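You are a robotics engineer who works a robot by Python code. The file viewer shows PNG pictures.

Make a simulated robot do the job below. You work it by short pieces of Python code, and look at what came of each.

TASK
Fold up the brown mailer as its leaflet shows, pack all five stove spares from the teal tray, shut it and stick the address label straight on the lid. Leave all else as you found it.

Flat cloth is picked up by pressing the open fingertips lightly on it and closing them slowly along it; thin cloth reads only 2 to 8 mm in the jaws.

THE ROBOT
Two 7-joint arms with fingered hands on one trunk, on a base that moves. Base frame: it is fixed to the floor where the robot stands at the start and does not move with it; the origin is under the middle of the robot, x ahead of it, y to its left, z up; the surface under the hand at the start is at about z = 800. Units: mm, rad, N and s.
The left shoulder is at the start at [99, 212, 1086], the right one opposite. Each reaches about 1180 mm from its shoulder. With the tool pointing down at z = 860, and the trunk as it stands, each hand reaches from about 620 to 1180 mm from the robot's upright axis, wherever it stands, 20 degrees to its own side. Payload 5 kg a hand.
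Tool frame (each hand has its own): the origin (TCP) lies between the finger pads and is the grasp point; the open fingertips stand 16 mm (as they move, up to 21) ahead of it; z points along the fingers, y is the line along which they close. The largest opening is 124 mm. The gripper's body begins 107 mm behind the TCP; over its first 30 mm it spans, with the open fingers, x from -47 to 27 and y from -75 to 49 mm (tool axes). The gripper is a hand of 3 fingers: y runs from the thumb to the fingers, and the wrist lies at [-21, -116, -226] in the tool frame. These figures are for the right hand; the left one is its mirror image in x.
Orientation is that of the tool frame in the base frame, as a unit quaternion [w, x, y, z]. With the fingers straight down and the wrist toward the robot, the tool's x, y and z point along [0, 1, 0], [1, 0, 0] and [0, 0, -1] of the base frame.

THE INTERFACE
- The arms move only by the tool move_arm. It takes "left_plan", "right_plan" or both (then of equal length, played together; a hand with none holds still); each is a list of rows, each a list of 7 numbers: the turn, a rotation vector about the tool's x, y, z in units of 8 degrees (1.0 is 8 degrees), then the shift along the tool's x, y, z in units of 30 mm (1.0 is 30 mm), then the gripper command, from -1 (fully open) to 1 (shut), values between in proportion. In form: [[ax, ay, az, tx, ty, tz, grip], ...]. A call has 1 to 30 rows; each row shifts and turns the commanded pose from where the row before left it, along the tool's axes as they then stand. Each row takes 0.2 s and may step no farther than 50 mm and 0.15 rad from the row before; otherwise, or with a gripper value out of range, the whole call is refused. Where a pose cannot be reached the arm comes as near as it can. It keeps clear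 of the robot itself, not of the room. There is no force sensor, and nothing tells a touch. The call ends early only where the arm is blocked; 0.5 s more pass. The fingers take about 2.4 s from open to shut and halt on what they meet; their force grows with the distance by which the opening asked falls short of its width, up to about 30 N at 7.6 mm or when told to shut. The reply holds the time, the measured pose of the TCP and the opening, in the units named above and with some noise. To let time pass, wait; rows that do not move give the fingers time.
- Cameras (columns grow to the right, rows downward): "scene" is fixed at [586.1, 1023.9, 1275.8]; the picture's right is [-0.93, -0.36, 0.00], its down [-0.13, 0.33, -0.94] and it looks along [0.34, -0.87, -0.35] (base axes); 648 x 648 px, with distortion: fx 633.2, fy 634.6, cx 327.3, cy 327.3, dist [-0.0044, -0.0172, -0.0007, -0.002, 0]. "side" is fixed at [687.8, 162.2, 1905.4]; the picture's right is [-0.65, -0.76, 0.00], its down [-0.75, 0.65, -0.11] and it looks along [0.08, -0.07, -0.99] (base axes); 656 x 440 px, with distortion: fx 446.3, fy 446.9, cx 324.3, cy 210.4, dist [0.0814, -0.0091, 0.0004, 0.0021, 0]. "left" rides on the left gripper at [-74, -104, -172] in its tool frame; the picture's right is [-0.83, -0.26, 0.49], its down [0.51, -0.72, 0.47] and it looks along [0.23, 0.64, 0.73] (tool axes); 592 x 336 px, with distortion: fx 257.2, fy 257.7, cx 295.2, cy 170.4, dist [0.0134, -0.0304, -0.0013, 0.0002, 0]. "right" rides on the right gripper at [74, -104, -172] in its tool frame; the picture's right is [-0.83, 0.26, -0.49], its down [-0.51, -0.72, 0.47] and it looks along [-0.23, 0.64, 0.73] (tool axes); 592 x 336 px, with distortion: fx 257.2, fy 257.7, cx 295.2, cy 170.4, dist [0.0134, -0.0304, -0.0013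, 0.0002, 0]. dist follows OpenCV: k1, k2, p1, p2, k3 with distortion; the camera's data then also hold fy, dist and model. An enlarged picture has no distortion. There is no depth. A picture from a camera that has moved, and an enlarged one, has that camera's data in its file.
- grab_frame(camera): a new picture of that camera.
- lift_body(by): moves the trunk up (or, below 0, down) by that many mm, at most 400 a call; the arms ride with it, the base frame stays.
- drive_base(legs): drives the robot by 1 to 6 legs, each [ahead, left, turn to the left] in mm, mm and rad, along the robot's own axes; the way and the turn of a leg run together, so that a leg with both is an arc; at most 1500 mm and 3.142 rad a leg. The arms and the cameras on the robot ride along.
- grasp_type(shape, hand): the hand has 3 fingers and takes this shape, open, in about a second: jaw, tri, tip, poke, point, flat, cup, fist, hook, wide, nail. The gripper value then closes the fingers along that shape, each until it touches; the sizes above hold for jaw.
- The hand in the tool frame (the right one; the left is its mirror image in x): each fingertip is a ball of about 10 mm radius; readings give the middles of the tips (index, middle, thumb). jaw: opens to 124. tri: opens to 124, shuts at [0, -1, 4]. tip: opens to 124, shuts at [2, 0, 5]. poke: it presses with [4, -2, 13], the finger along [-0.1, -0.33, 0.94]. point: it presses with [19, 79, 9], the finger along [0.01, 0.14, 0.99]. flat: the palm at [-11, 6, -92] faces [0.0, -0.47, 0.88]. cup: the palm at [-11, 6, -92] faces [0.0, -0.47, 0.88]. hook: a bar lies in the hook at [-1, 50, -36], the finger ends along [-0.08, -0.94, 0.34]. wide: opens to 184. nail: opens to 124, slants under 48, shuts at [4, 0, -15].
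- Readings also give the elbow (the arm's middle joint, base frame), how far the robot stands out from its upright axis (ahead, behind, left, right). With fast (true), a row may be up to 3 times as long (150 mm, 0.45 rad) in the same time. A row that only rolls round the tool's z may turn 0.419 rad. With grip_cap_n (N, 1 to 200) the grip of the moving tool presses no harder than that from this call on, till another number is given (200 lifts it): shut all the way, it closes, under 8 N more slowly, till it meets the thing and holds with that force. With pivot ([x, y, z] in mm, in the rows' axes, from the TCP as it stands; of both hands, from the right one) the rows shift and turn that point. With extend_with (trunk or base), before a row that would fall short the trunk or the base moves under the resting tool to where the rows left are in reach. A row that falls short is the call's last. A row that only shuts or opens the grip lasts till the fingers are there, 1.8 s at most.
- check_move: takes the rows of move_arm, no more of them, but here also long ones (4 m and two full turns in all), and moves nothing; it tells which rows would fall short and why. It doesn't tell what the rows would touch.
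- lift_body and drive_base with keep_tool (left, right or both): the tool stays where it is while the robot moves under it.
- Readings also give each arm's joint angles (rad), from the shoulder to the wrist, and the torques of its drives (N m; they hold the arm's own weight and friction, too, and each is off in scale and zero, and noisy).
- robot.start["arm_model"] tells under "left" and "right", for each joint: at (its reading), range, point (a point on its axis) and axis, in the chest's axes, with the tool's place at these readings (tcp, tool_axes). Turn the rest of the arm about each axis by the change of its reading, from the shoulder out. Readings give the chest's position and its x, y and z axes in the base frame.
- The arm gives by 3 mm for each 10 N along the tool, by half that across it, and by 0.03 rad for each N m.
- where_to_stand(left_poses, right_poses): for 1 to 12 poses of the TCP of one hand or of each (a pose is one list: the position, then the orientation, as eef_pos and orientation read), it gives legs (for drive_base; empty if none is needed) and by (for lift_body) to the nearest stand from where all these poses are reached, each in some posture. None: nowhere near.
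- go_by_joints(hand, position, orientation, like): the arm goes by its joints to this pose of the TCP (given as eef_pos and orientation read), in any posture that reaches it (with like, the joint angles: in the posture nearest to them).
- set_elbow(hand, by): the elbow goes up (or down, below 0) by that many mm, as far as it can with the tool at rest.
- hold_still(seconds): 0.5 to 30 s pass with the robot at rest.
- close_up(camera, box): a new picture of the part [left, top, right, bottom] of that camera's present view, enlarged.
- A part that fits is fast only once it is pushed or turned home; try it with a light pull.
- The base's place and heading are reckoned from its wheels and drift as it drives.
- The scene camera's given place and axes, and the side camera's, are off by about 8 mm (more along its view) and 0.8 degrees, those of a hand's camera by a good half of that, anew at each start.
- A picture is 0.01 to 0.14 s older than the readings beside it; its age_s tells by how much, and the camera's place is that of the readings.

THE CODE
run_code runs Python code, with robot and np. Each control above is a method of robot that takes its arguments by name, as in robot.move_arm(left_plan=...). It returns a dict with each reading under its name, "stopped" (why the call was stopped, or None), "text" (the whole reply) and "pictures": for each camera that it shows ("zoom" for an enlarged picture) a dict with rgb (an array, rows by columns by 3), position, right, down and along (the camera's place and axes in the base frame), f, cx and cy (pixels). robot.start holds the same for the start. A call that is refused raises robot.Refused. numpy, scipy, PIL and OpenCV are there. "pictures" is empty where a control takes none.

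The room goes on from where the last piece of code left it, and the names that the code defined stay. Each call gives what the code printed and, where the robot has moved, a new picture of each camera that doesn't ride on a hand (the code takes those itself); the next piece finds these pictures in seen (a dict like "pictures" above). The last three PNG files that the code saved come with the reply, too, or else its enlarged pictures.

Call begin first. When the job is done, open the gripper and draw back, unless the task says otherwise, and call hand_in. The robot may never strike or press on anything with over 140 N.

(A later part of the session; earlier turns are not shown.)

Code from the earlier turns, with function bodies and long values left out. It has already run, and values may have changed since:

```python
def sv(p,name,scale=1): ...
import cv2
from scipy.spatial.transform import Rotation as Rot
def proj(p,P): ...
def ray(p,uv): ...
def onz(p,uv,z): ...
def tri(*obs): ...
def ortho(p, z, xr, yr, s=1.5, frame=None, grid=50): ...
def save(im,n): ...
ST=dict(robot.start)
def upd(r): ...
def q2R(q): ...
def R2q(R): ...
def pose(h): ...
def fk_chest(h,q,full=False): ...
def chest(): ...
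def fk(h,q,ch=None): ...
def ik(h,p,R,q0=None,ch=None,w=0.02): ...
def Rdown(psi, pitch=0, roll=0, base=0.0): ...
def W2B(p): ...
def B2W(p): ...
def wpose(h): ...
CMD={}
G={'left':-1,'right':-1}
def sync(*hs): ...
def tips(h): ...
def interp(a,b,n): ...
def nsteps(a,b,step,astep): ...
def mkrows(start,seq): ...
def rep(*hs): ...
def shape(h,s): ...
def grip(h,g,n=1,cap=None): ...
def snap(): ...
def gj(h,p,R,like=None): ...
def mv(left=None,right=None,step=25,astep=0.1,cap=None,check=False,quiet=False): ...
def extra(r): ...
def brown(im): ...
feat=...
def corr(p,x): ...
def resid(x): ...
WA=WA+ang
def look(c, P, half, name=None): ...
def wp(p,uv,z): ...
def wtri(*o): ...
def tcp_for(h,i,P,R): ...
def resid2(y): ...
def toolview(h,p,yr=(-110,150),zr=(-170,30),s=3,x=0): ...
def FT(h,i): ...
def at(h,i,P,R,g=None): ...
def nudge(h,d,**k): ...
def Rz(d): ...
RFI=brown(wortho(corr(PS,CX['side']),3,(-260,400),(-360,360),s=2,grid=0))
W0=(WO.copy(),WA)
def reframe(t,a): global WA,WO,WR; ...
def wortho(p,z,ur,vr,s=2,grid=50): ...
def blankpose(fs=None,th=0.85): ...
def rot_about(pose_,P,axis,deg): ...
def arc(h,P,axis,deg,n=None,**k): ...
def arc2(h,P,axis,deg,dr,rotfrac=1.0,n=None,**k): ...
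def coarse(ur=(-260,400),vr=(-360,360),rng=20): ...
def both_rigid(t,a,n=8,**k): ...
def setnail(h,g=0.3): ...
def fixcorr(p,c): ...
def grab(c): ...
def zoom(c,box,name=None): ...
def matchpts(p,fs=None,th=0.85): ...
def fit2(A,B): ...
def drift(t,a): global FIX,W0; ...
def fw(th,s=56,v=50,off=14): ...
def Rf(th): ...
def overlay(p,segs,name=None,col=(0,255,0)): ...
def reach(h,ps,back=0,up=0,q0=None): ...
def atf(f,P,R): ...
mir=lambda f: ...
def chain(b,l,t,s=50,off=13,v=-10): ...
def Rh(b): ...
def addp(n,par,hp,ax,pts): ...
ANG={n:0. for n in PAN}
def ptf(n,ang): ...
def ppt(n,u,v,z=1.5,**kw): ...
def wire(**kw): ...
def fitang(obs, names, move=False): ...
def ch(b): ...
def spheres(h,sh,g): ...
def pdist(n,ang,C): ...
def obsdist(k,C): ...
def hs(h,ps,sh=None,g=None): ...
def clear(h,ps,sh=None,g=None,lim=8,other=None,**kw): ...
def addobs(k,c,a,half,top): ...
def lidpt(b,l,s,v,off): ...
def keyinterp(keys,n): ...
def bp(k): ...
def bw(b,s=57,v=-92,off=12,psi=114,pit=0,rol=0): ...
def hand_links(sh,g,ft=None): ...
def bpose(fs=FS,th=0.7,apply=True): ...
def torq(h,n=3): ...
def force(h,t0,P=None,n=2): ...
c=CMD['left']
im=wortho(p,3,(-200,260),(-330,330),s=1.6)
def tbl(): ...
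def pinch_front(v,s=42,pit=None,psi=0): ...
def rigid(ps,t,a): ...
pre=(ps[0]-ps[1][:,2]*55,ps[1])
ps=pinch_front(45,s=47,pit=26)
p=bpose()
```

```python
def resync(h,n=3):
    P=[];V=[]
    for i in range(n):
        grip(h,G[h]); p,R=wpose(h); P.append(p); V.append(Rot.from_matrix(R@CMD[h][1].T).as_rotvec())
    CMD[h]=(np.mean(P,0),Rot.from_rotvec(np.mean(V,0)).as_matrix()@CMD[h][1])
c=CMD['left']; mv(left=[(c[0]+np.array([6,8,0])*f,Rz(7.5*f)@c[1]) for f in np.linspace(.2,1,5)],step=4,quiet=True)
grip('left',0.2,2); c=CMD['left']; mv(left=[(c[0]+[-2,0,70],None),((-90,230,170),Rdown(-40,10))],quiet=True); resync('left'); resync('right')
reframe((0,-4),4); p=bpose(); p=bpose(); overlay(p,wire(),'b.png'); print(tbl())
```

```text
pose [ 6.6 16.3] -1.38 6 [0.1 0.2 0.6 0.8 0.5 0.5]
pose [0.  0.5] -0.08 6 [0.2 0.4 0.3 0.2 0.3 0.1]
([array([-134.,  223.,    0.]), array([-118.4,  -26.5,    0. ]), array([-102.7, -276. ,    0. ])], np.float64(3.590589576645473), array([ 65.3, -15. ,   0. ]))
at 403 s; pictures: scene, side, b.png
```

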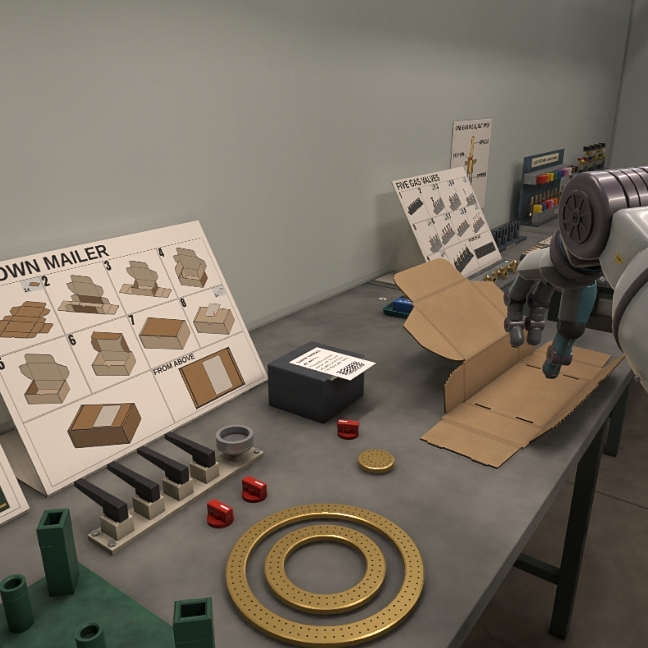

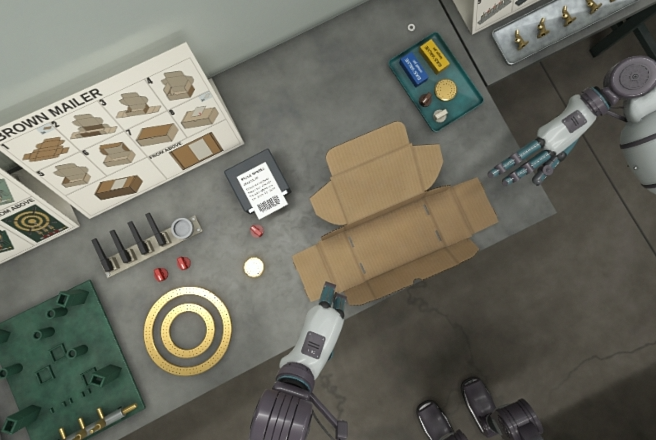

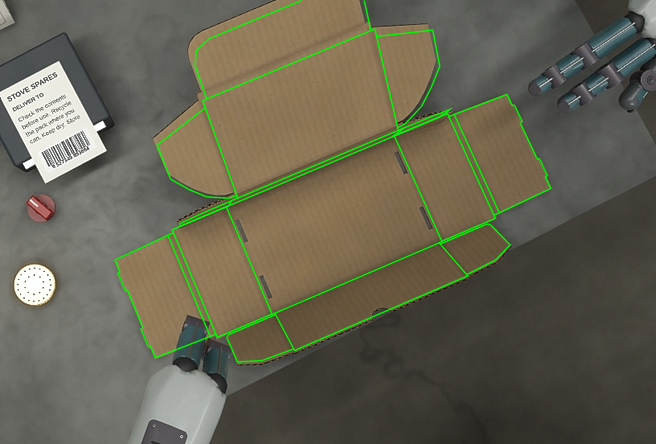

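```python
def tipgo(h,i,P,R,step=8,n=1):
    mv(**{h:at(h,i,P,R)},step=step,quiet=True)
def hold(h,P,R,depth=6,i=0,z0=13,up=60):
    mv(**{h:at(h,i,(P[0],P[1],z0+up),R)},quiet=True); mv(**{h:at(h,i,(P[0],P[1],z0+8),R)},step=15,quiet=True); resync(h,2); t0=torq(h,2)
    mv(**{h:at(h,i,(P[0],P[1],z0-depth),R)},step=4,quiet=True); print(h,'hold tip',tips(h)[i],'force',force(h,t0,tips(h)[i]))
shape('left','poke'); grip('left',1,2); print(ST['left_fingertips'])
RL=Rdown(-75,5); hp=at('left',0,(20,10,13),RL); print(reach('left',[hp])[0],clear('left',hp,front=130))
FM=FT('right',1)
def fwp(th,s=55,v=-22,psi=22,pit=0,off=12): return atf(FM,ppt('front',-67.5-s,v,1.5-off,front=th),Rdown(psi,pit))
for th in(45,55,90,110,130): print(th,reach('right',[fwp(th)])[0::2],clear('right',fwp(th),front=max(th,53),other=hs('left',hp),lim=5))
```

```text
[[-4.9, 0.5, 3.7], [12.8, -4.2, -56.3], [-8.2, -5.3, -50.1]]
['0.83'] I3-floor:-1 I3-table:2 M1-back:5 M1-lid:5 M2-back:5
45 (['0.09'], array([-327.5, -561.4,  192.3])) 
55 (['0.09'], array([-321.4, -561.8,  204.4])) M3-front:2 M2-front:3
90 (['0.14'], array([-311.8, -562.3,  225.7])) M3-front:2
110 (['0.18'], array([-312. , -561.4,  223.5])) M3-front:1
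130 (['0.23'], array([-315.1, -559.2,  212.9])) M3-front:1
at 406 s; pictures: scene, side
```

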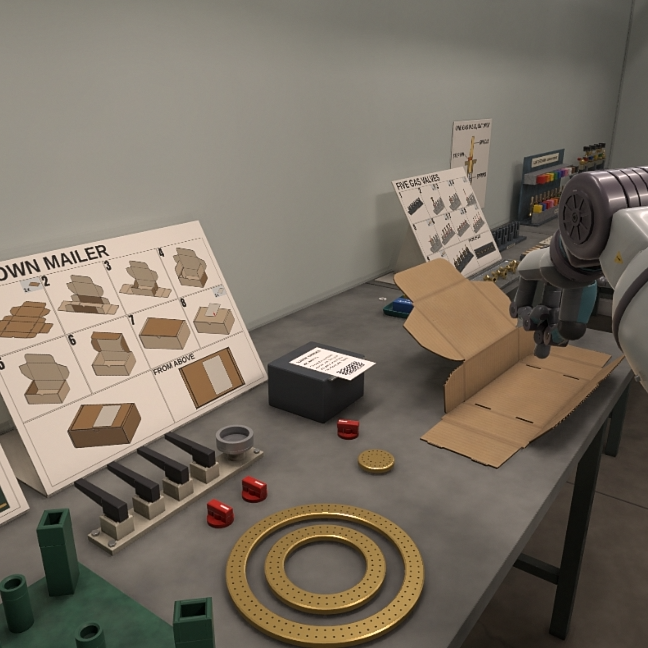

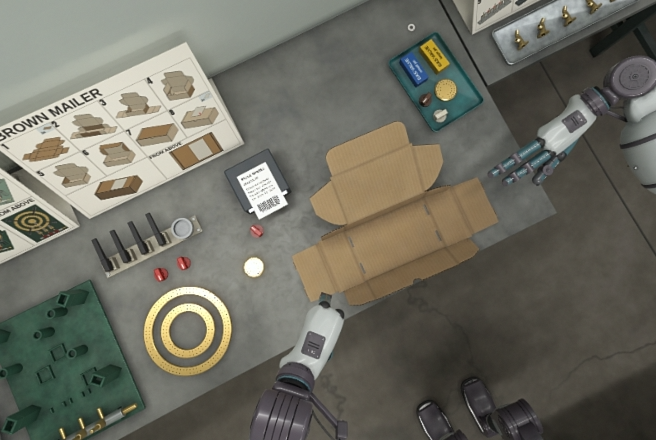

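```python
def fwp(th,s=54,v=-20,psi=58,pit=0,off=12): return atf(FM,ppt('front',-67.5-s,v,1.5-off,front=th),Rdown(psi,pit))
hp=at('left',0,(14,8,13),RL)
for th in(42,55,90,110,130): print(th,reach('right',[fwp(th)])[0::2],clear('right',fwp(th),front=max(th,53),other=hs('left',hp),lim=5))
hold('left',(14,8),RL,depth=6,up=80)
a=fwp(42); mv(right=[((-60,-330,130),Rdown(70,5)),(a[0]+[-45,-30,70],a[1]),(a[0]+[-25,0,5],a[1])],quiet=True); resync('right',2); mv(right=a,step=8)
look('scene',(-80,0,40),110,'a.png')
```

```text
42 (['0.24'], array([-419.4, -634.2,  172.8])) 
55 (['0.25'], array([-412.8, -633.4,  179.5])) M2-front:-3 M3-front:0
90 (['0.31'], array([-395.8, -627.1,  191.1])) M3-front:1
110 (['0.36'], array([-387.9, -621.5,  192.4])) M3-front:1
130 (['0.41'], array([-382.1, -615.2,  189.8])) M3-front:1
left hold tip [14.5  6.8 13. ] force [-1.3 -1.5  9.2]
right tcp [-196.6 -123.5    4.3] err [ 1.1 -0.3 -0.3] aerr [0.  0.2 0.2] w 119.3 tips [[-147.7, -14.1, 33.8], [-114.8, -20.0, 28.1], [-203.3, -37.6, 62.4]]
at 420 s; pictures: scene, side, a.png
```

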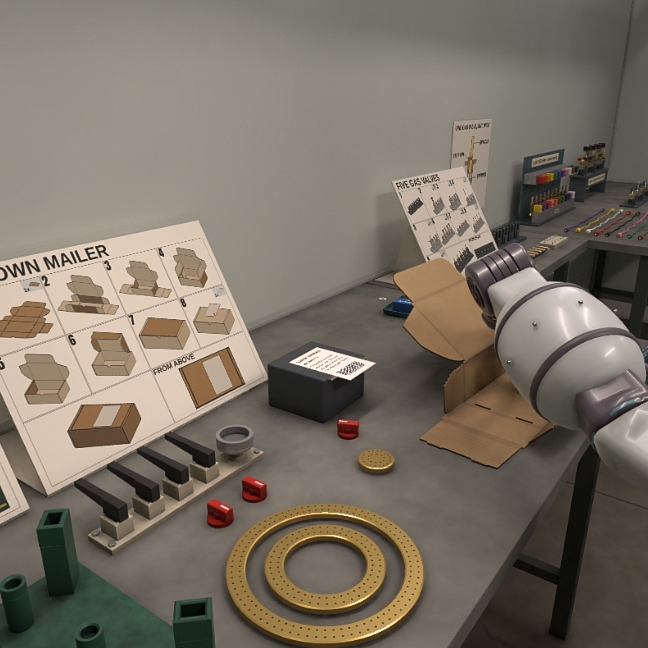

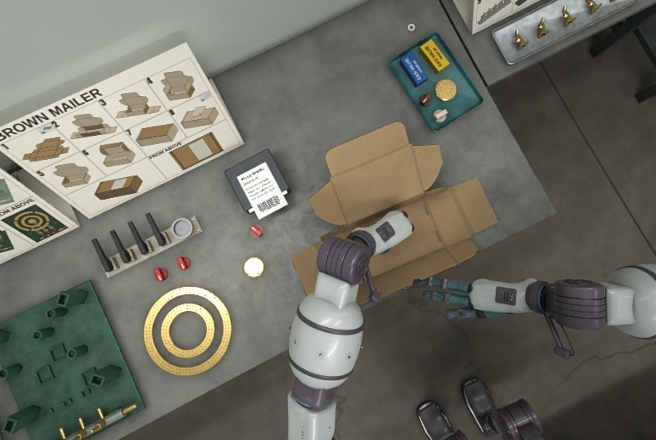

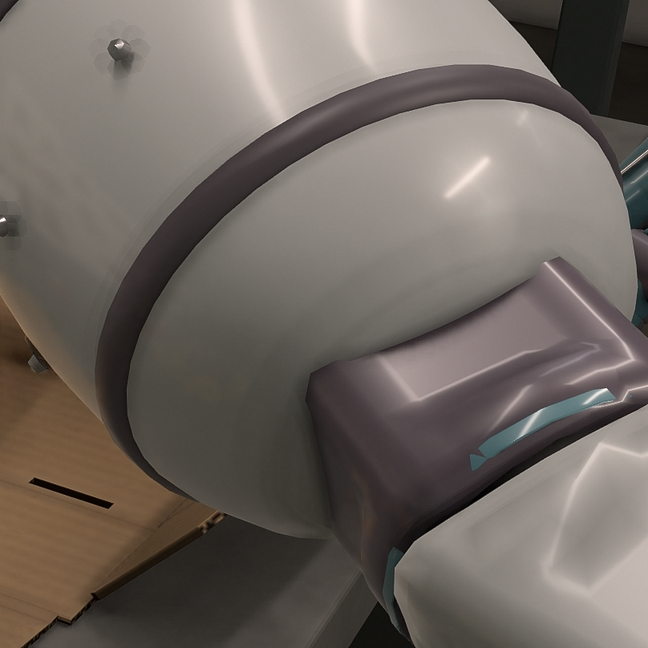

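```python
nudge('left',[0,0,-3],step=2,quiet=True); t1=torq('right',2)
mv(right=[fwp(th) for th in range(46,91,4)]); print(force('right',t1,tips('right')[1]))
mv(right=[fwp(th) for th in range(94,131,4)]); print(force('right',t1,tips('right')[1]))
p1=look('left',(-50,-20,30),110); robot.hold_still(seconds=2)
mv(right=[fwp(th) for th in range(125,64,-6)])
p2=look('left',(-60,-20,30),110); save(np.vstack([overlay(p1,wire(front=130)),overlay(p2,wire(front=95))]),'a.png')
p=bpose(); overlay(p,wire(front=95),'b.png')
```

```text
right tcp [-159.3 -120.4   30. ] err [ 2.3  2.8 -1.4] aerr [-0.2  0.4  0.8] w 119.3 tips [[-111.4, -10.4, 58.9], [-79.1, -16.5, 51.5], [-166.8, -34.4, 87.8]]
[-4.7 -0.6 -2.8]
right tcp [-122.8 -119.7   27.6] err [1.2 3.5 1.1] aerr [ 0.3 -0.3  0.9] w 119.3 tips [[-75.4, -9.9, 58.0], [-42.6, -17.0, 51.9], [-131.1, -34.2, 86.0]]
[-4.5  0.5 -1.9]
right tcp [-181.  -121.7   21.3] err [2.2 1.5 0. ] aerr [0.1 0.1 0. ] w 119.3 tips [[-131.8, -12.5, 51.1], [-98.7, -18.7, 44.8], [-187.6, -36.0, 79.5]]
pose [0.2 1. ] 0.07 4 [0.3 0.1 0.1 0.2]
at 432 s; pictures: scene, side, a.png, b.png
```

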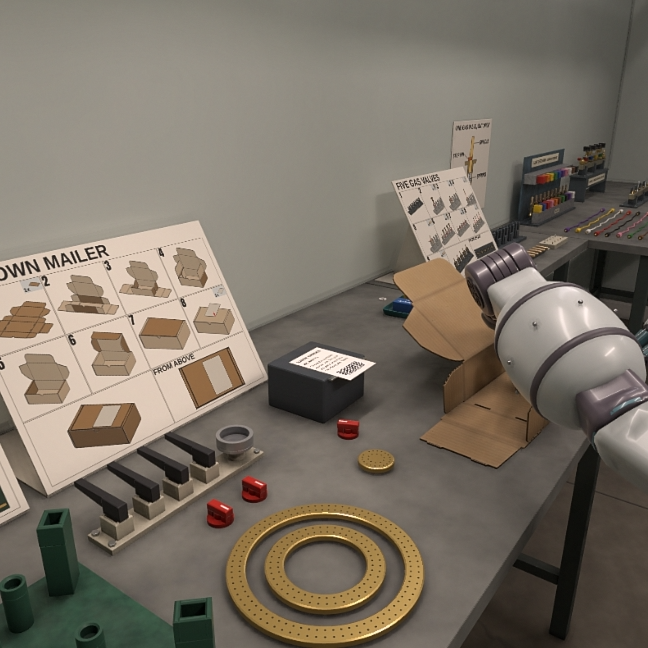

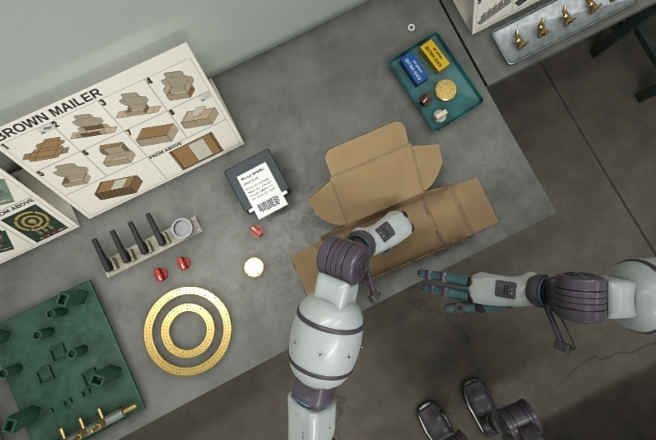

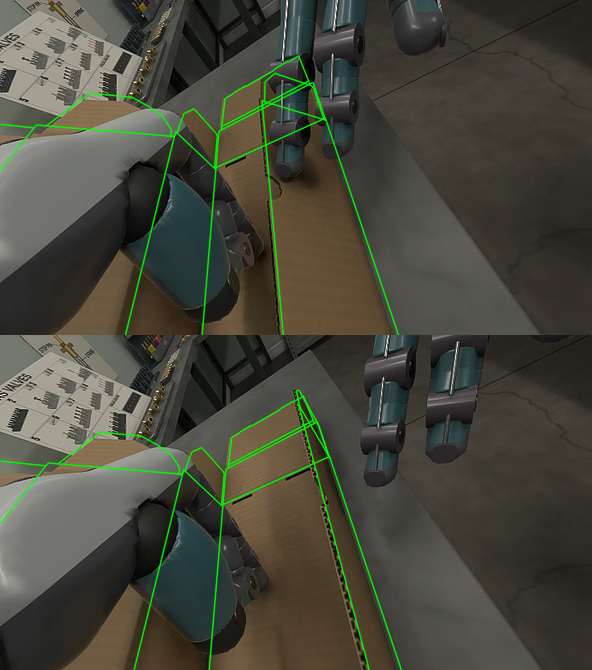

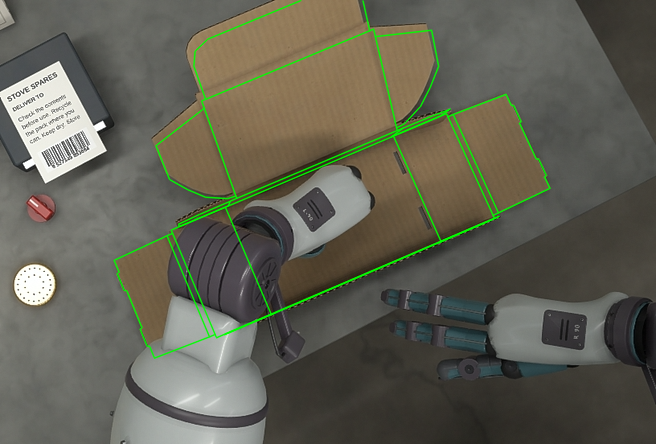

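```python
ANG.update(front=96)
c=CMD['right']; mv(right=[(c[0]+[-20,-20,60],None),((-30,-330,140),Rdown(80,10))],quiet=True)
c=CMD['left']; mv(left=[(c[0]+[0,0,15],None),(c[0]+[-10,0,120],None),((-110,150,190),Rdown(-30,10))],quiet=True); resync('left'); resync('right')
p=look('scene',(0,110,40),110,'a.png'); overlay(p,wire(),'b.png')
```

```text
at 441 s; pictures: scene, side, a.png, b.png
```

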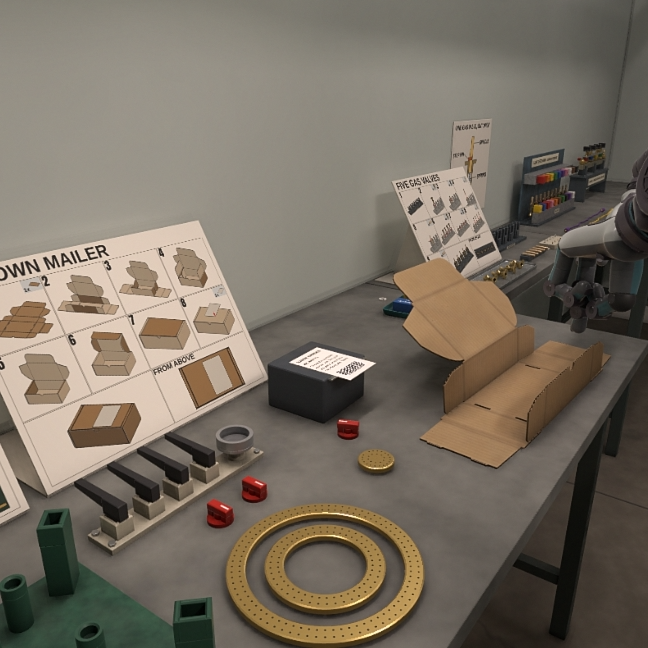

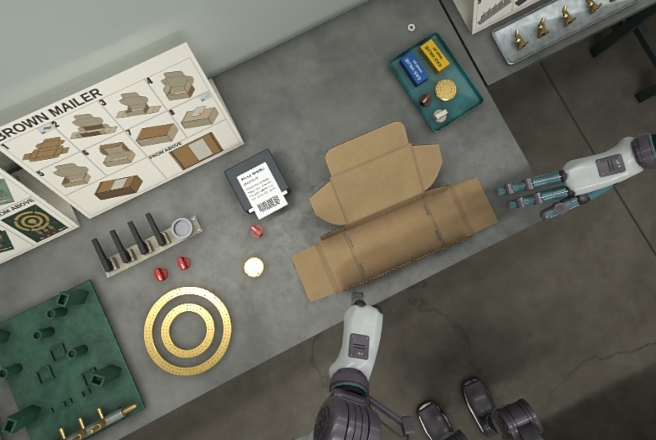

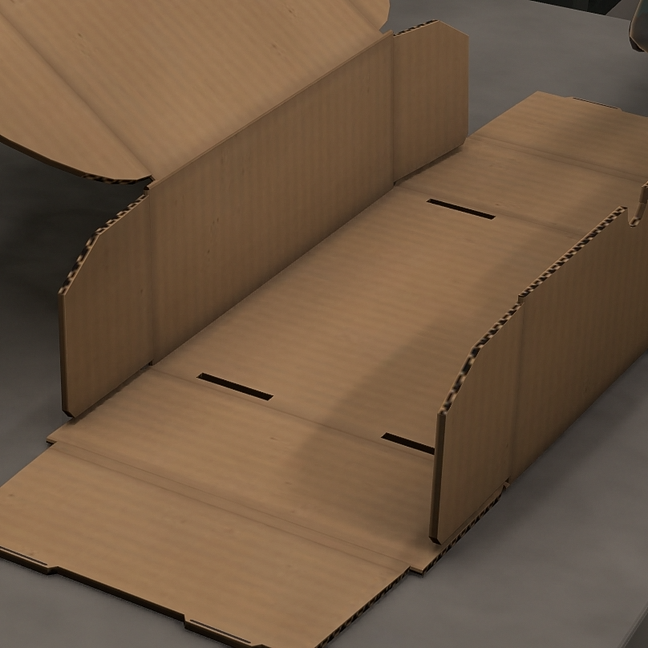

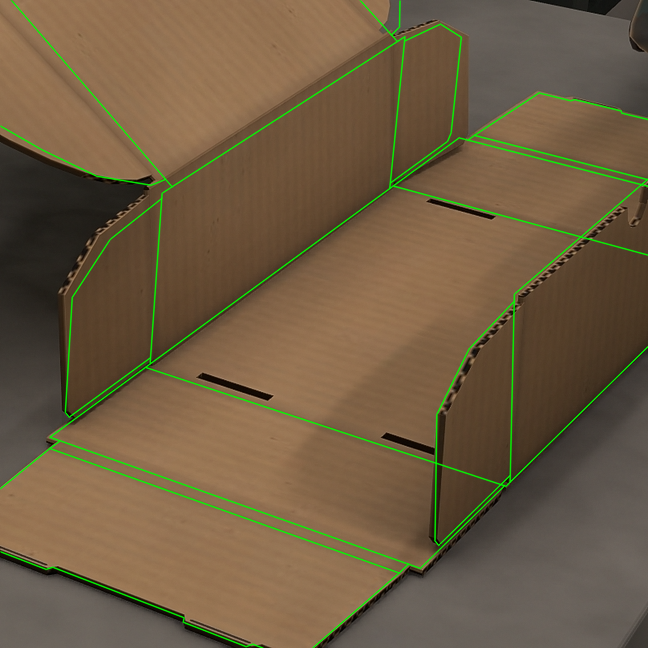

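```python
ANG.update(front=94.5,back=85,lid=-51,eBR=8)
FI=FT('right',0)
RL=Rdown(-85,5); hp=at('left',0,(-28,-45,13),RL); print(reach('left',[hp])[0],clear('left',hp,back=132,lid=-50,lim=6))
def bwp(b): f=np.clip((b-85)/45,0,1); return bw(b,s=54,v=-88,off=12,psi=114,pit=22-14*f,rol=0)
for b in(75,85,110,132): print(b,reach('right',[bwp(b)])[0],clear('right',bwp(b),back=max(b,85),other=hs('left',hp),lim=5))
```

```text
['0.81'] wrist-tuck:-6 I3-floor:-1 I3-table:2
75 ['X25'] 
85 ['X15'] T3-eBR:-3 I3-back:1
110 ['0.35'] I3-back:1
132 ['0.44'] I3-back:0
at 441 s; pictures: none, as the robot has not moved
```

```python
def bwp(b): f=np.clip((b-85)/45,0,1); return bw(b,s=54,v=-90,off=12,psi=106+6*f,pit=20-12*f,rol=-6+6*f)
a=bwp(72); pre=[(a[0]+[-10,-130,70],a[1]),(a[0]+[5,-105,5],a[1]),(a[0]+[2,-50,0],a[1]),a]
for x in pre: print(reach('right',[x])[0],clear('right',x,lim=5))
hold('left',(-28,-45),RL,depth=9,up=100)
mv(right=pre[:2],quiet=True); resync('right',2); mv(right=pre[2:],step=12,quiet=True)
mv(right=[bwp(b) for b in range(78,136,4)]); robot.hold_still(seconds=3)
p1=look('side',(30,0,50),200)
mv(right=[bwp(b) for b in range(128,72,-6)],quiet=True); mv(right=pre[::-1],quiet=True)
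p2=look('side',(30,0,50),200); save(np.vstack([overlay(p1,wire(back=134)),overlay(p2,wire(back=93))]),'a.png')
```

```text
['0.34'] 
['0.34'] 
['0.41'] 
['0.46'] T3-eBR:-4
left hold tip [-29.  -45.8  11.4] force [ 3.2 -1.  15.5]
right tcp [  95.7 -188.7    1.8] err [ 0.1  0.4 -1. ] aerr [ 0.1  0.6 -0.7] w 0.0 tips [[35.2, -90.4, 48.1], [64.3, -65.4, 43.7], [27.3, -151.2, 68.9]]
at 468 s; pictures: scene, side, a.png
```

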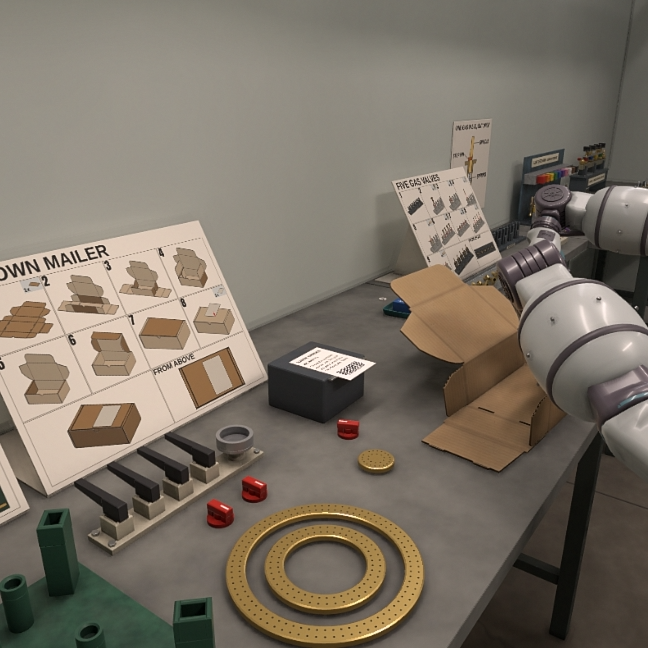

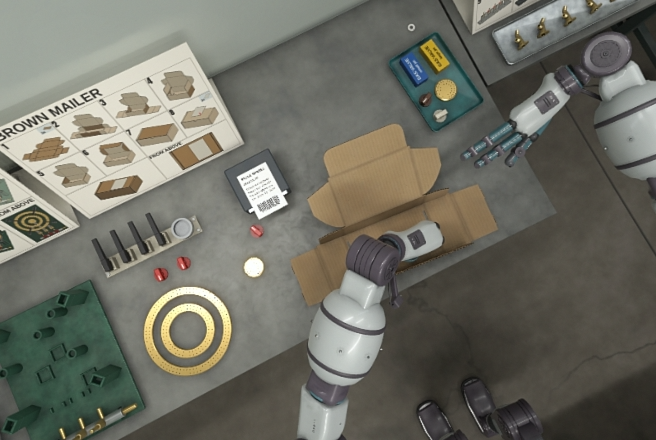

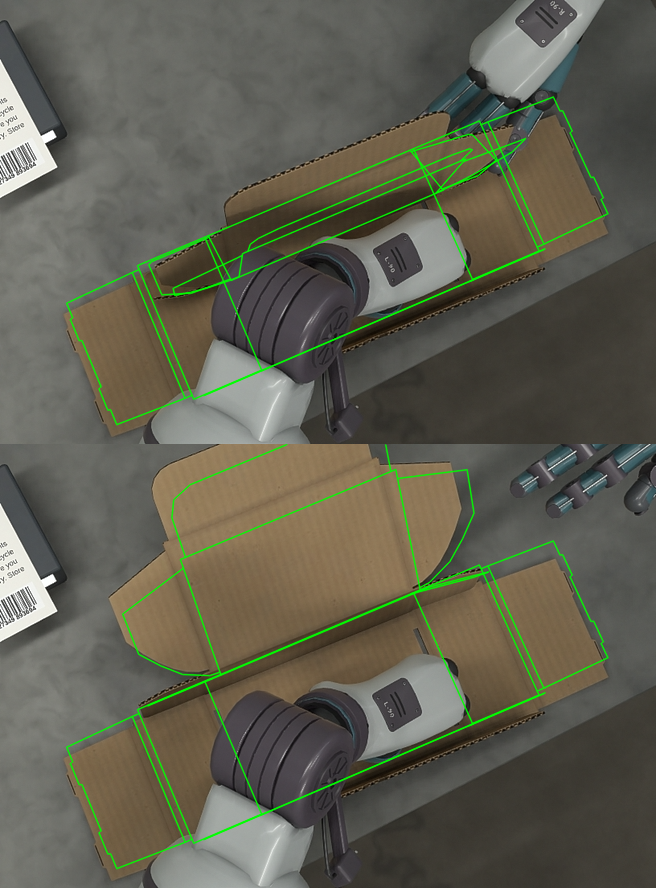

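```python
rep('left'); c=CMD['left']; mv(left=[(c[0]+[0,0,15],None),(c[0]+[-5,0,120],None),((-110,150,190),Rdown(-30,10))],quiet=True); resync('left')
reframe((-8,0),0); p=bpose(); 
p=look('scene',(40,60,60),150); overlay(p,wire(back=90,lid=-60),'b.png'); print(tbl())
```

```text
left tcp [-24.9 -43.1  14.3] err [-1.1  0.   6.7] aerr [ 0.2 -0.2  0.4] w 0.0 tips [[-32.4, -33.5, 15.5], [-13.6, -33.0, 71.4], [-33.5, -36.1, 63.9]]
pose [-3.8  7.2] -1.1 6 [0.2 0.3 0.1 0.4 0.4 0.2]
([array([-126.2,  212.6,    0. ]), array([-106. ,  -36.6,    0. ]), array([ -85.9, -285.8,    0. ])], np.float64(4.626571028110148), array([ 77.4, -21.7,   0. ]))
at 472 s; pictures: scene, side, b.png
```

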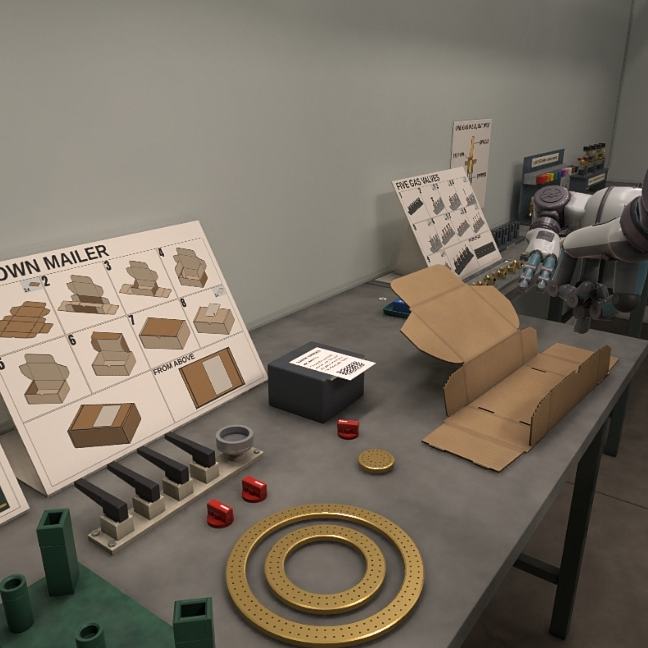

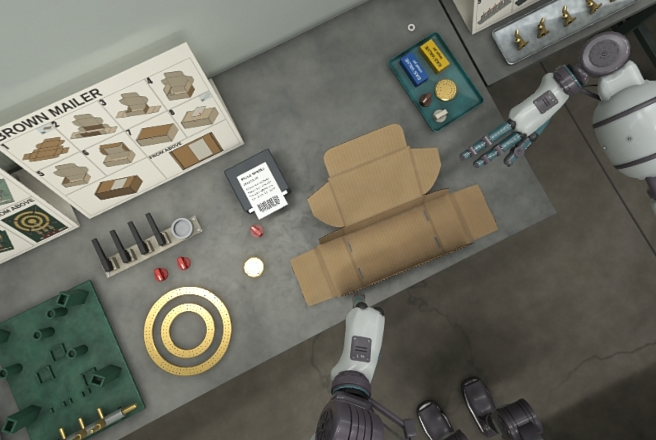

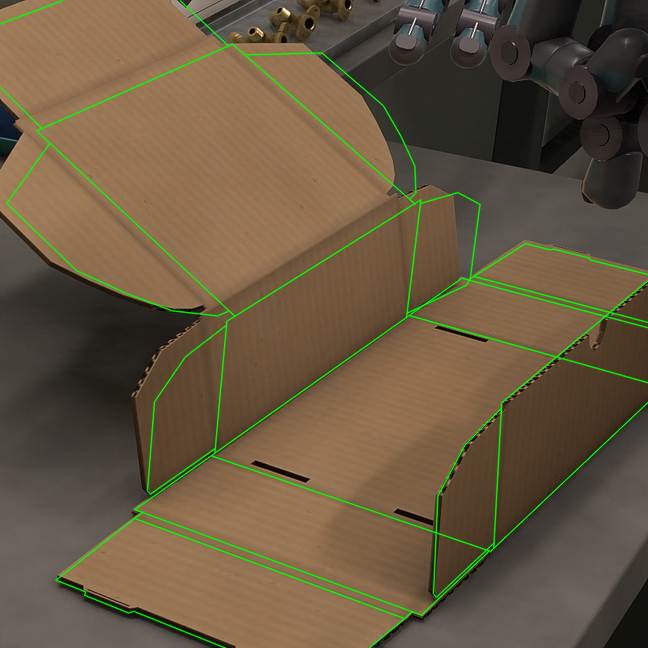

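```python
ANG.update(back=78,lid=-47,eBR=-3)
shape('left','jaw'); grip('left',0.5,1); grip('left',-1,1); grip('left',0.3,2); print(ST['left_fingertips'])
RL=Rdown(0,3); hp=(np.array([-67.5,-62,17.]),RL)
print(reach('left',[(hp[0]+[0,0,80],RL),hp])[0],clear('left',hp,'jaw',1,back=135,lid=-47,lim=6))
def bwp(b): f=np.clip((b-80)/45,0,1); return bw(b,s=54,v=-90,off=12,psi=107+6*f,pit=20-12*f,rol=-6+6*f)
a=bwp(68); pre=[(a[0]+[-10,-130,70],a[1]),(a[0]+[5,-105,5],a[1]),(a[0]+[2,-50,0],a[1]),a]
for x in pre: print(reach('right',[x])[0],clear('right',x,lim=5))
mv(left=[(hp[0]+[-3,0,100],RL)],quiet=True); resync('left',2); mv(left=(hp[0]+[0,0,4],RL),step=12,quiet=True); grip('left',1,1,cap=15); t0=torq('left',2); rep('left')
mv(left=(hp[0]+[0,0,-4],RL),step=3); print(force('left',t0))
p=bpose(); look('scene',(-60,-50,40),90,'a.png')
```

```text
[[-8.3, 30.6, 4.7], [14.3, 30.9, 5.5], [-0.2, -32.3, 4.5]]
['0.42', '0.46'] I3-front:-4 M3-front:-4 T3-front:-1 I3-floor:0 M3-floor:0 T3-table:1 I3-table:3 M3-table:3 T3-floor:3
['0.37'] 
['0.38'] 
['0.44'] 
['0.49'] T3-eBR:-9 T2-eBR:1
left tcp [-66.8 -62.5  20. ] err [ 0.7 -0.5 -1. ] aerr [-0.1  0.1  0.3] w 0.1 tips [[-60.6, -70.4, 16.0], [-58.4, -46.0, 16.4], [-78.4, -62.9, 16.2]]
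left tcp [-67.5 -63.6  18.6] err [-0.  -1.6  5.6] aerr [-0.4 -0.2  0.2] w 0.1 tips [[-61.4, -71.5, 14.7], [-59.4, -47.3, 15.6], [-78.2, -64.0, 14.8]]
[ 0.2  0.7 11.4]
pose [-1.  -1.2] -1.9 5 [0.1 0.3 0.5 0.1 0.4]
at 491 s; pictures: scene, side, a.png
```

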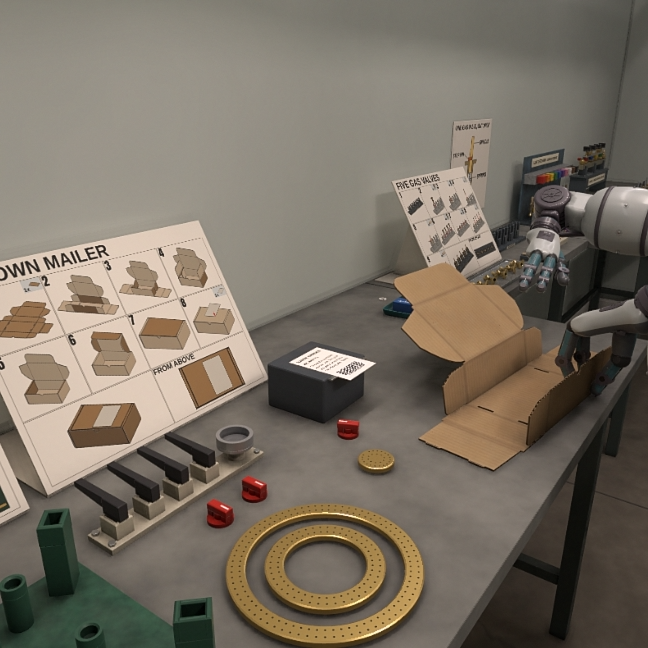

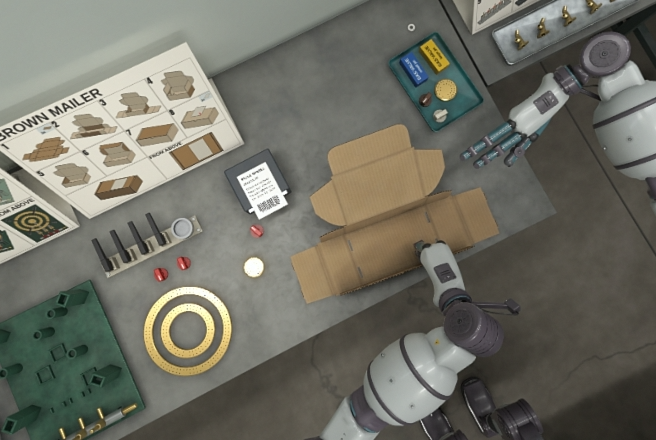

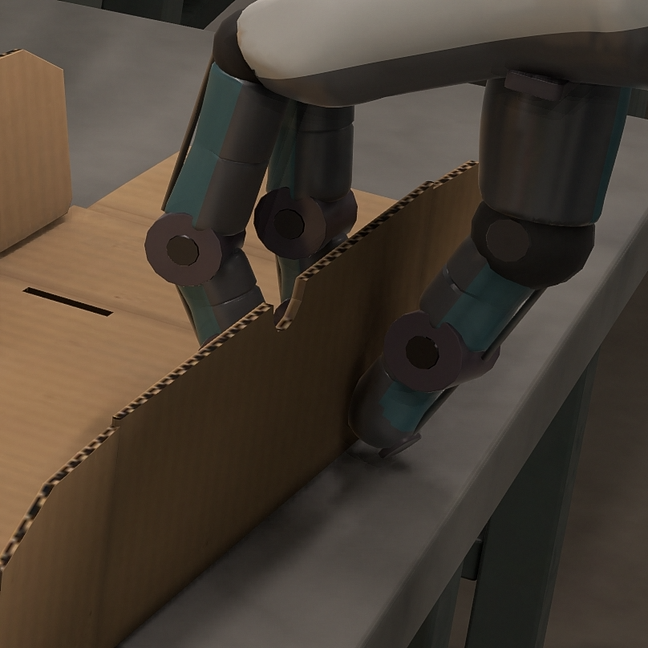

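```python
a=bwp(68); pre=[(a[0]+[-10,-130,70],a[1]),(a[0]+[5,-105,5],a[1]),(a[0]+[2,-50,0],a[1]),a]
mv(right=pre[:2],quiet=True); resync('right',2); mv(right=pre[2:],step=12,quiet=True); t1=torq('right',2)
mv(right=[bwp(b) for b in range(72,137,4)]); print(force('right',t1,tips('right')[0]))
p1=look('scene',(30,40,60),150); bpose(apply=False); robot.hold_still(seconds=2)
mv(right=[bwp(b) for b in range(130,87,-6)],quiet=True)
p2=look('scene',(30,40,60),150); save(np.hstack([overlay(p1,wire(back=136)),overlay(p2,wire(back=95))]),'a.png'); pr=look('right',(70,-130,50),80,'b.png')
```

```text
right tcp [  96.1 -188.8    2.6] err [ 0.3 -0.7  0.8] aerr [ 0.3  0.4 -0.9] w 0.0 tips [[37.7, -89.9, 49.9], [62.7, -66.1, 44.8], [26.3, -151.7, 70.4]]
[3.  1.5 0.9]
pose [-9.1  3.7] 2.64 3 [ 0.6 10.4 10.6]
at 504 s; pictures: scene, side, a.png, b.png
```

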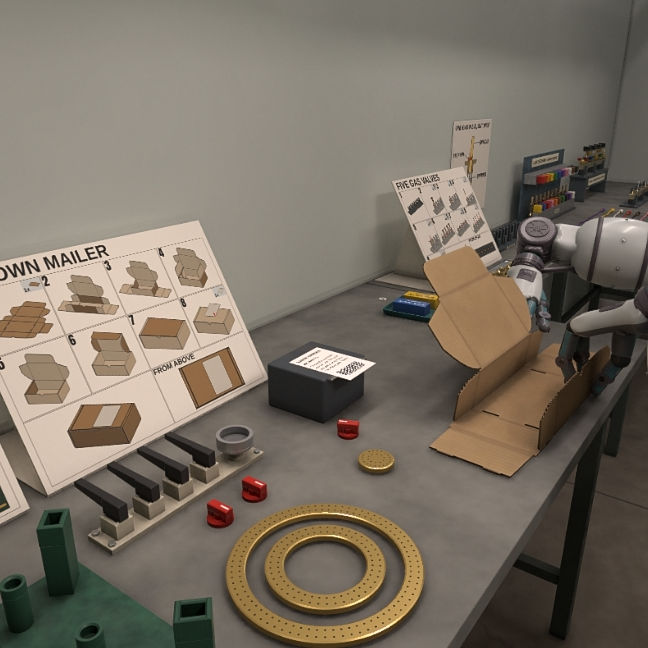

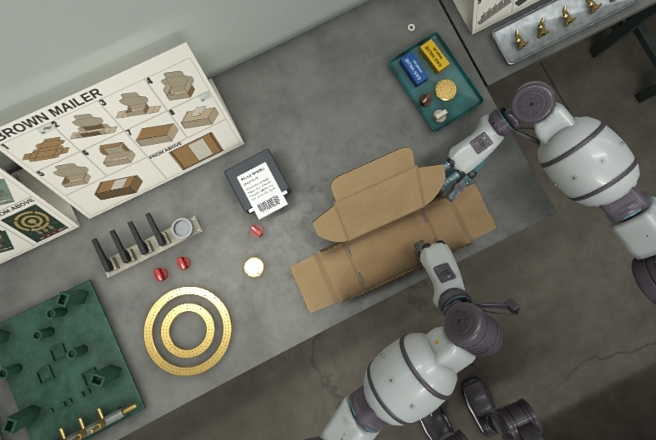

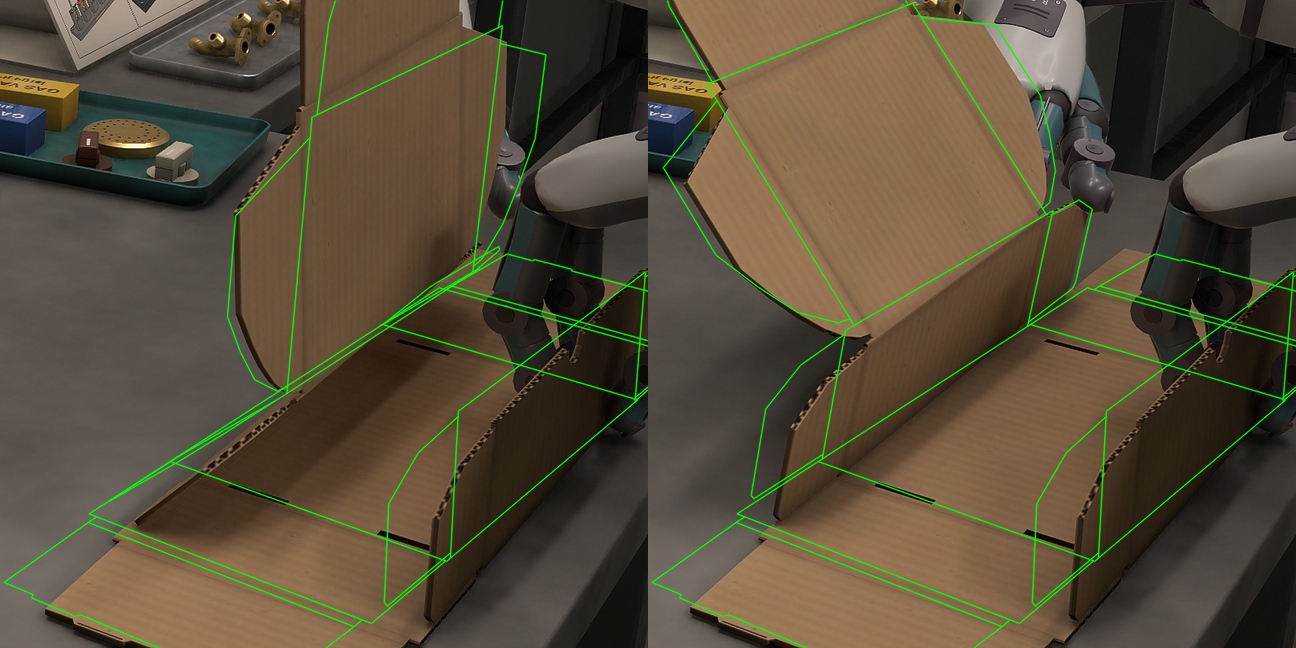

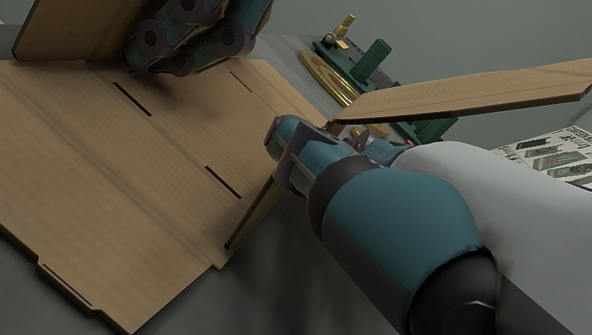

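```python
c=CMD['right']; mv(right=[(c[0]+[6,-8,6],None),(c[0]+[10,-100,12],None),(c[0]+[0,-140,70],None)],step=12,quiet=True)
reframe((-6,4),4.5); p=bpose(); p=bpose()
p=look('scene',(40,60,60),150); overlay(p,wire(back=92,lid=-47),'b.png'); print(tbl())
```

```text
pose [0.4 1. ] -0.17 5 [0.5 0.5 0.3 0.3 0.2]
pose [-0.  -0.2] 0.0 5 [0.2 0.3 0.3 0.2 0.2]
([array([-110.8,  213.7,    0. ]), array([-101.2,  -36.2,    0. ]), array([ -91.6, -286. ,    0. ])], np.float64(2.1987553865130027), array([ 82.6, -29.1,   0. ]))
at 508 s; pictures: scene, side, b.png
```

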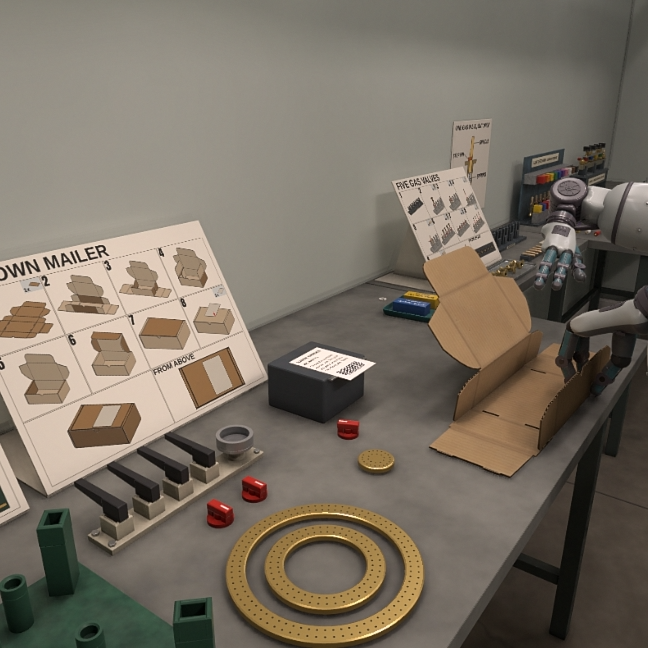

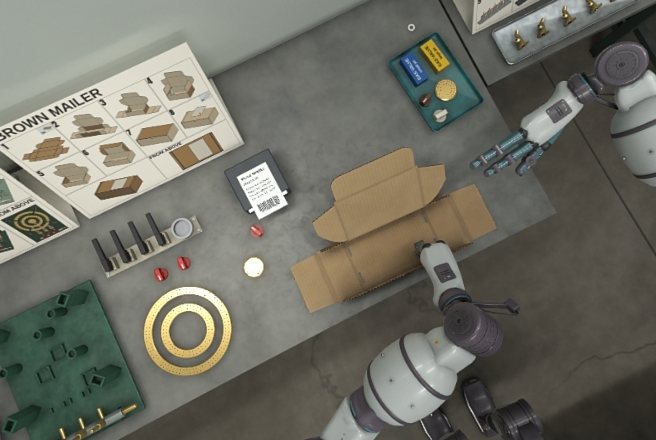

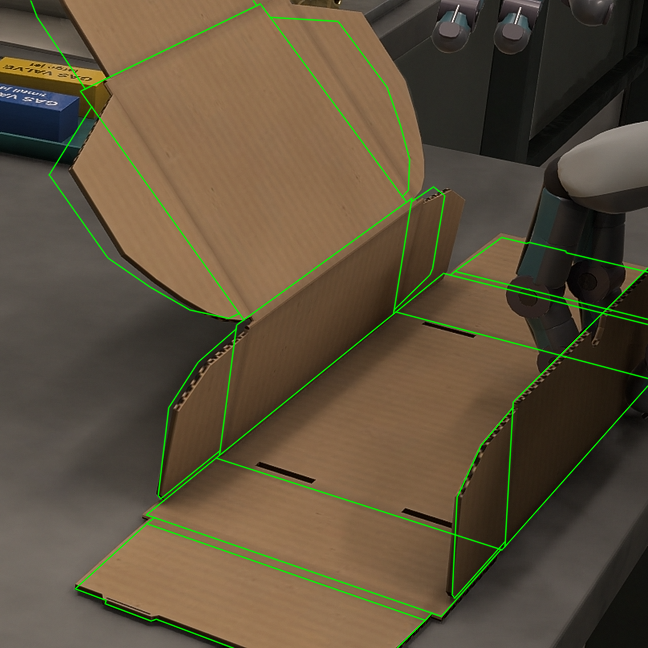

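```python
ANG.update(back=97,lid=-47,eBR=8,front=94)
c=CMD['left']; mv(left=(c[0]+[0,0,7],None),quiet=True); grip('left',0.3,2); mv(left=[(c[0]+[-2,0,100],None),((-20,60,150),Rdown(-60,5))],quiet=True)
shape('left','poke'); grip('left',1,2); shape('right','point'); grip('right',1,2); print(ST['left_fingertips'],ST['right_fingertips'])
def earpose(h,which,e,r,z,psi,pit,rol=0,off=12,f=None):
    s=1 if h=='left' else -1; k='L' if s>0 else 'R'; n='e'+which+k; u=(67+z-1.5) if which=='B' else -(67.5+z-1.5)
    P=ppt(n,u,s*(104+r),1.5-off,**{n:e,'back':93,'front':92})
    return atf(FT(h,0) if f is None else f,P,Rdown(-s*psi,pit,-s*rol))
RL=Rdown(-85,5); hp=at('left',0,(0,15,13),RL); oth=hs('left',hp)
for e,psi,pit in((-10,90,5),(0,90,5),(30,90,5),(60,85,0),(90,75,0),(110,70,0),(130,65,0)):
    ps=earpose('right','B',e,52,38,psi,pit); print('B',e,reach('right',[ps])[0],clear('right',ps,eBR=max(e,0),back=93,other=oth,lim=6))
for e,psi,pit in((-10,60,0),(0,60,0),(30,60,0),(60,70,0),(90,85,0),(110,90,0),(130,95,0)):
    ps=earpose('right','F',e,50,39,psi,pit); print('F',e,reach('right',[ps])[0],clear('right',ps,eFR=max(e,0),eBR=95,front=92,other=oth,lim=6))
```

```text
[[-4.7, 0.9, 4.1], [13.8, -4.3, -57.7], [-8.1, -4.0, -50.1]] [[19.0, 76.5, -0.1], [-14.2, -9.3, -69.5], [22.4, 36.9, -33.7]]
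B -10 ['0.65'] 
B 0 ['0.66'] I2-eBR:0 I3-eBR:1
B 30 ['0.68'] I3-eBR:1 I2-eBR:5
B 60 ['0.75'] I3-eBR:2
B 90 ['0.84'] I3-eBR:2
B 110 ['0.78'] I3-eBR:3
B 130 ['0.75'] I3-eBR:3
F -10 ['0.42'] 
F 0 ['0.45'] I3-eFR:2 I2-eFR:3
F 30 ['0.52'] I3-eFR:2
F 60 ['0.67'] I3-eFR:2
F 90 ['0.78'] I3-eFR:2
F 110 ['0.75'] I3-eFR:2 I2-eBR:5 I3-eBR:5
F 130 ['0.72'] I3-eFR:2
at 518 s; pictures: scene, side
```

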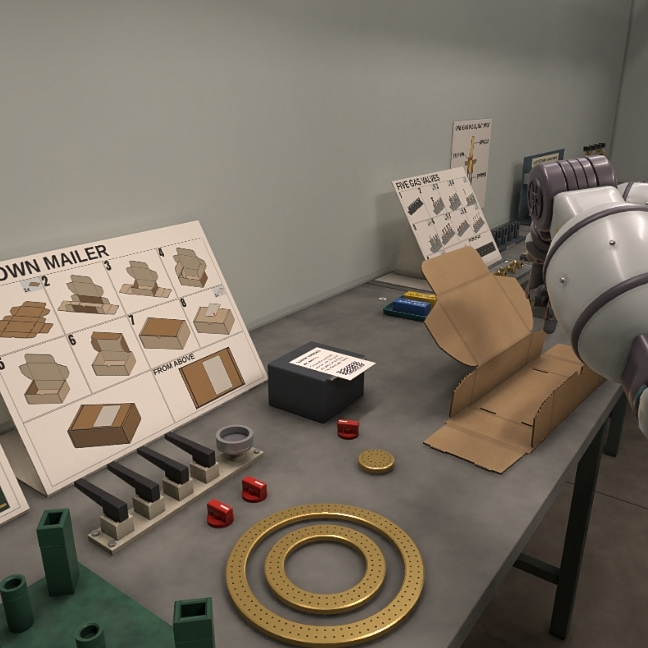

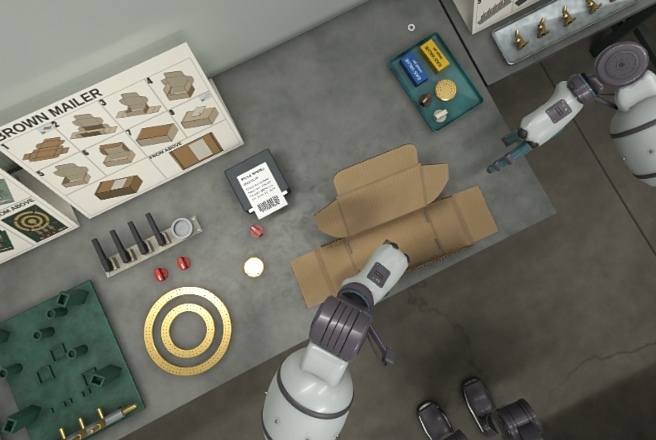

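```python
def matchpts(p,fs=None,th=0.85,S_=90):
    I=brown(wortho(p,3,(-260,400),(-360,360),s=2,grid=0)); A=[];B=[]; hh,ww=p['rgb'].shape[:2]
    for (u,v) in (fs or feat):
        c4=proj(p,W2B([(u+a,v+b,3) for a in(-18,18) for b in(-18,18)])); d=(W2B((u,v,3))-p['position'])
        if d@p['along']/np.linalg.norm(d)<0.6 or c4.min()<0 or c4[:,0].max()>ww or c4[:,1].max()>hh: continue
        r,c=int((400-u)*2),int((360-v)*2); T=RFI[r-36:r+36,c-36:c+36]; S=I[r-S_:r+S_,c-S_:c+S_]
        _,mx,_,(x,y)=cv2.minMaxLoc(cv2.matchTemplate(S,T,cv2.TM_CCOEFF_NORMED))
        if mx>th: A.append((u,v));B.append((u+(S_-36-y)/2,v+(S_-36-x)/2))
    return A,B
p=bpose(); hold('left',(0,15),RL,depth=11,up=110); p=bpose()
EK={'B':[(-12,90,5),(30,90,5),(60,85,0),(90,75,0),(110,70,0),(150,65,0)],'F':[(-15,60,0),(30,60,0),(60,70,0),(90,85,0),(110,90,0),(150,95,0)]}
def ep(h,which,e,r=49,z=38,off=11):
    K=np.array(EK[which],float); return earpose(h,which,e,r,z,np.interp(e,K[:,0],K[:,1]),np.interp(e,K[:,0],K[:,2]),off=off)
a=ep('right','B',-14); pre=[(a[0]+[0,-70,70],a[1]),(a[0]+[0,-40,0],a[1]),a]
for x in pre: print(clear('right',x,lim=6),end='|')
mv(right=pre[:2],quiet=True); resync('right',2); mv(right=a,step=12,quiet=True)
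mv(right=[ep('right','B',e) for e in range(-8,133,6)]); p1=look('right',(30,-100,30),110); robot.hold_still(seconds=1)
mv(right=[ep('right','B',e) for e in range(124,69,-9)],quiet=True); p2=look('right',(30,-100,30),110)
save(np.vstack([overlay(p1,wire(eBR=130,back=93)),overlay(p2,wire(eBR=95,back=93))]),'a.png'); p=bpose(); overlay(p,wire(eBR=95,back=93),'b.png')
```

```text
pose [ 2.3 -2.6] -2.42 5 [0.8 0.2 0.7 0.4 0.1]
left hold tip [ 0.9 15.3 13.4] force [ 0.4 -2.2 18.7]
pose [-0.2 -0.1] 0.04 4 [0.7 0.4 0.3 0.2]
|||right tcp [   8.5 -159.5   37.7] err [-0.4 -0.7  2.2] aerr [ 0.1 -0.   0.6] w 118.8 tips [[19.7, -81.9, 36.7], [18.2, -173.6, 107.2], [1.4, -117.0, 71.5]]
pose [-26.5  18. ] 0.0 1 [0.]
at 537 s; pictures: scene, side, a.png, b.png
```

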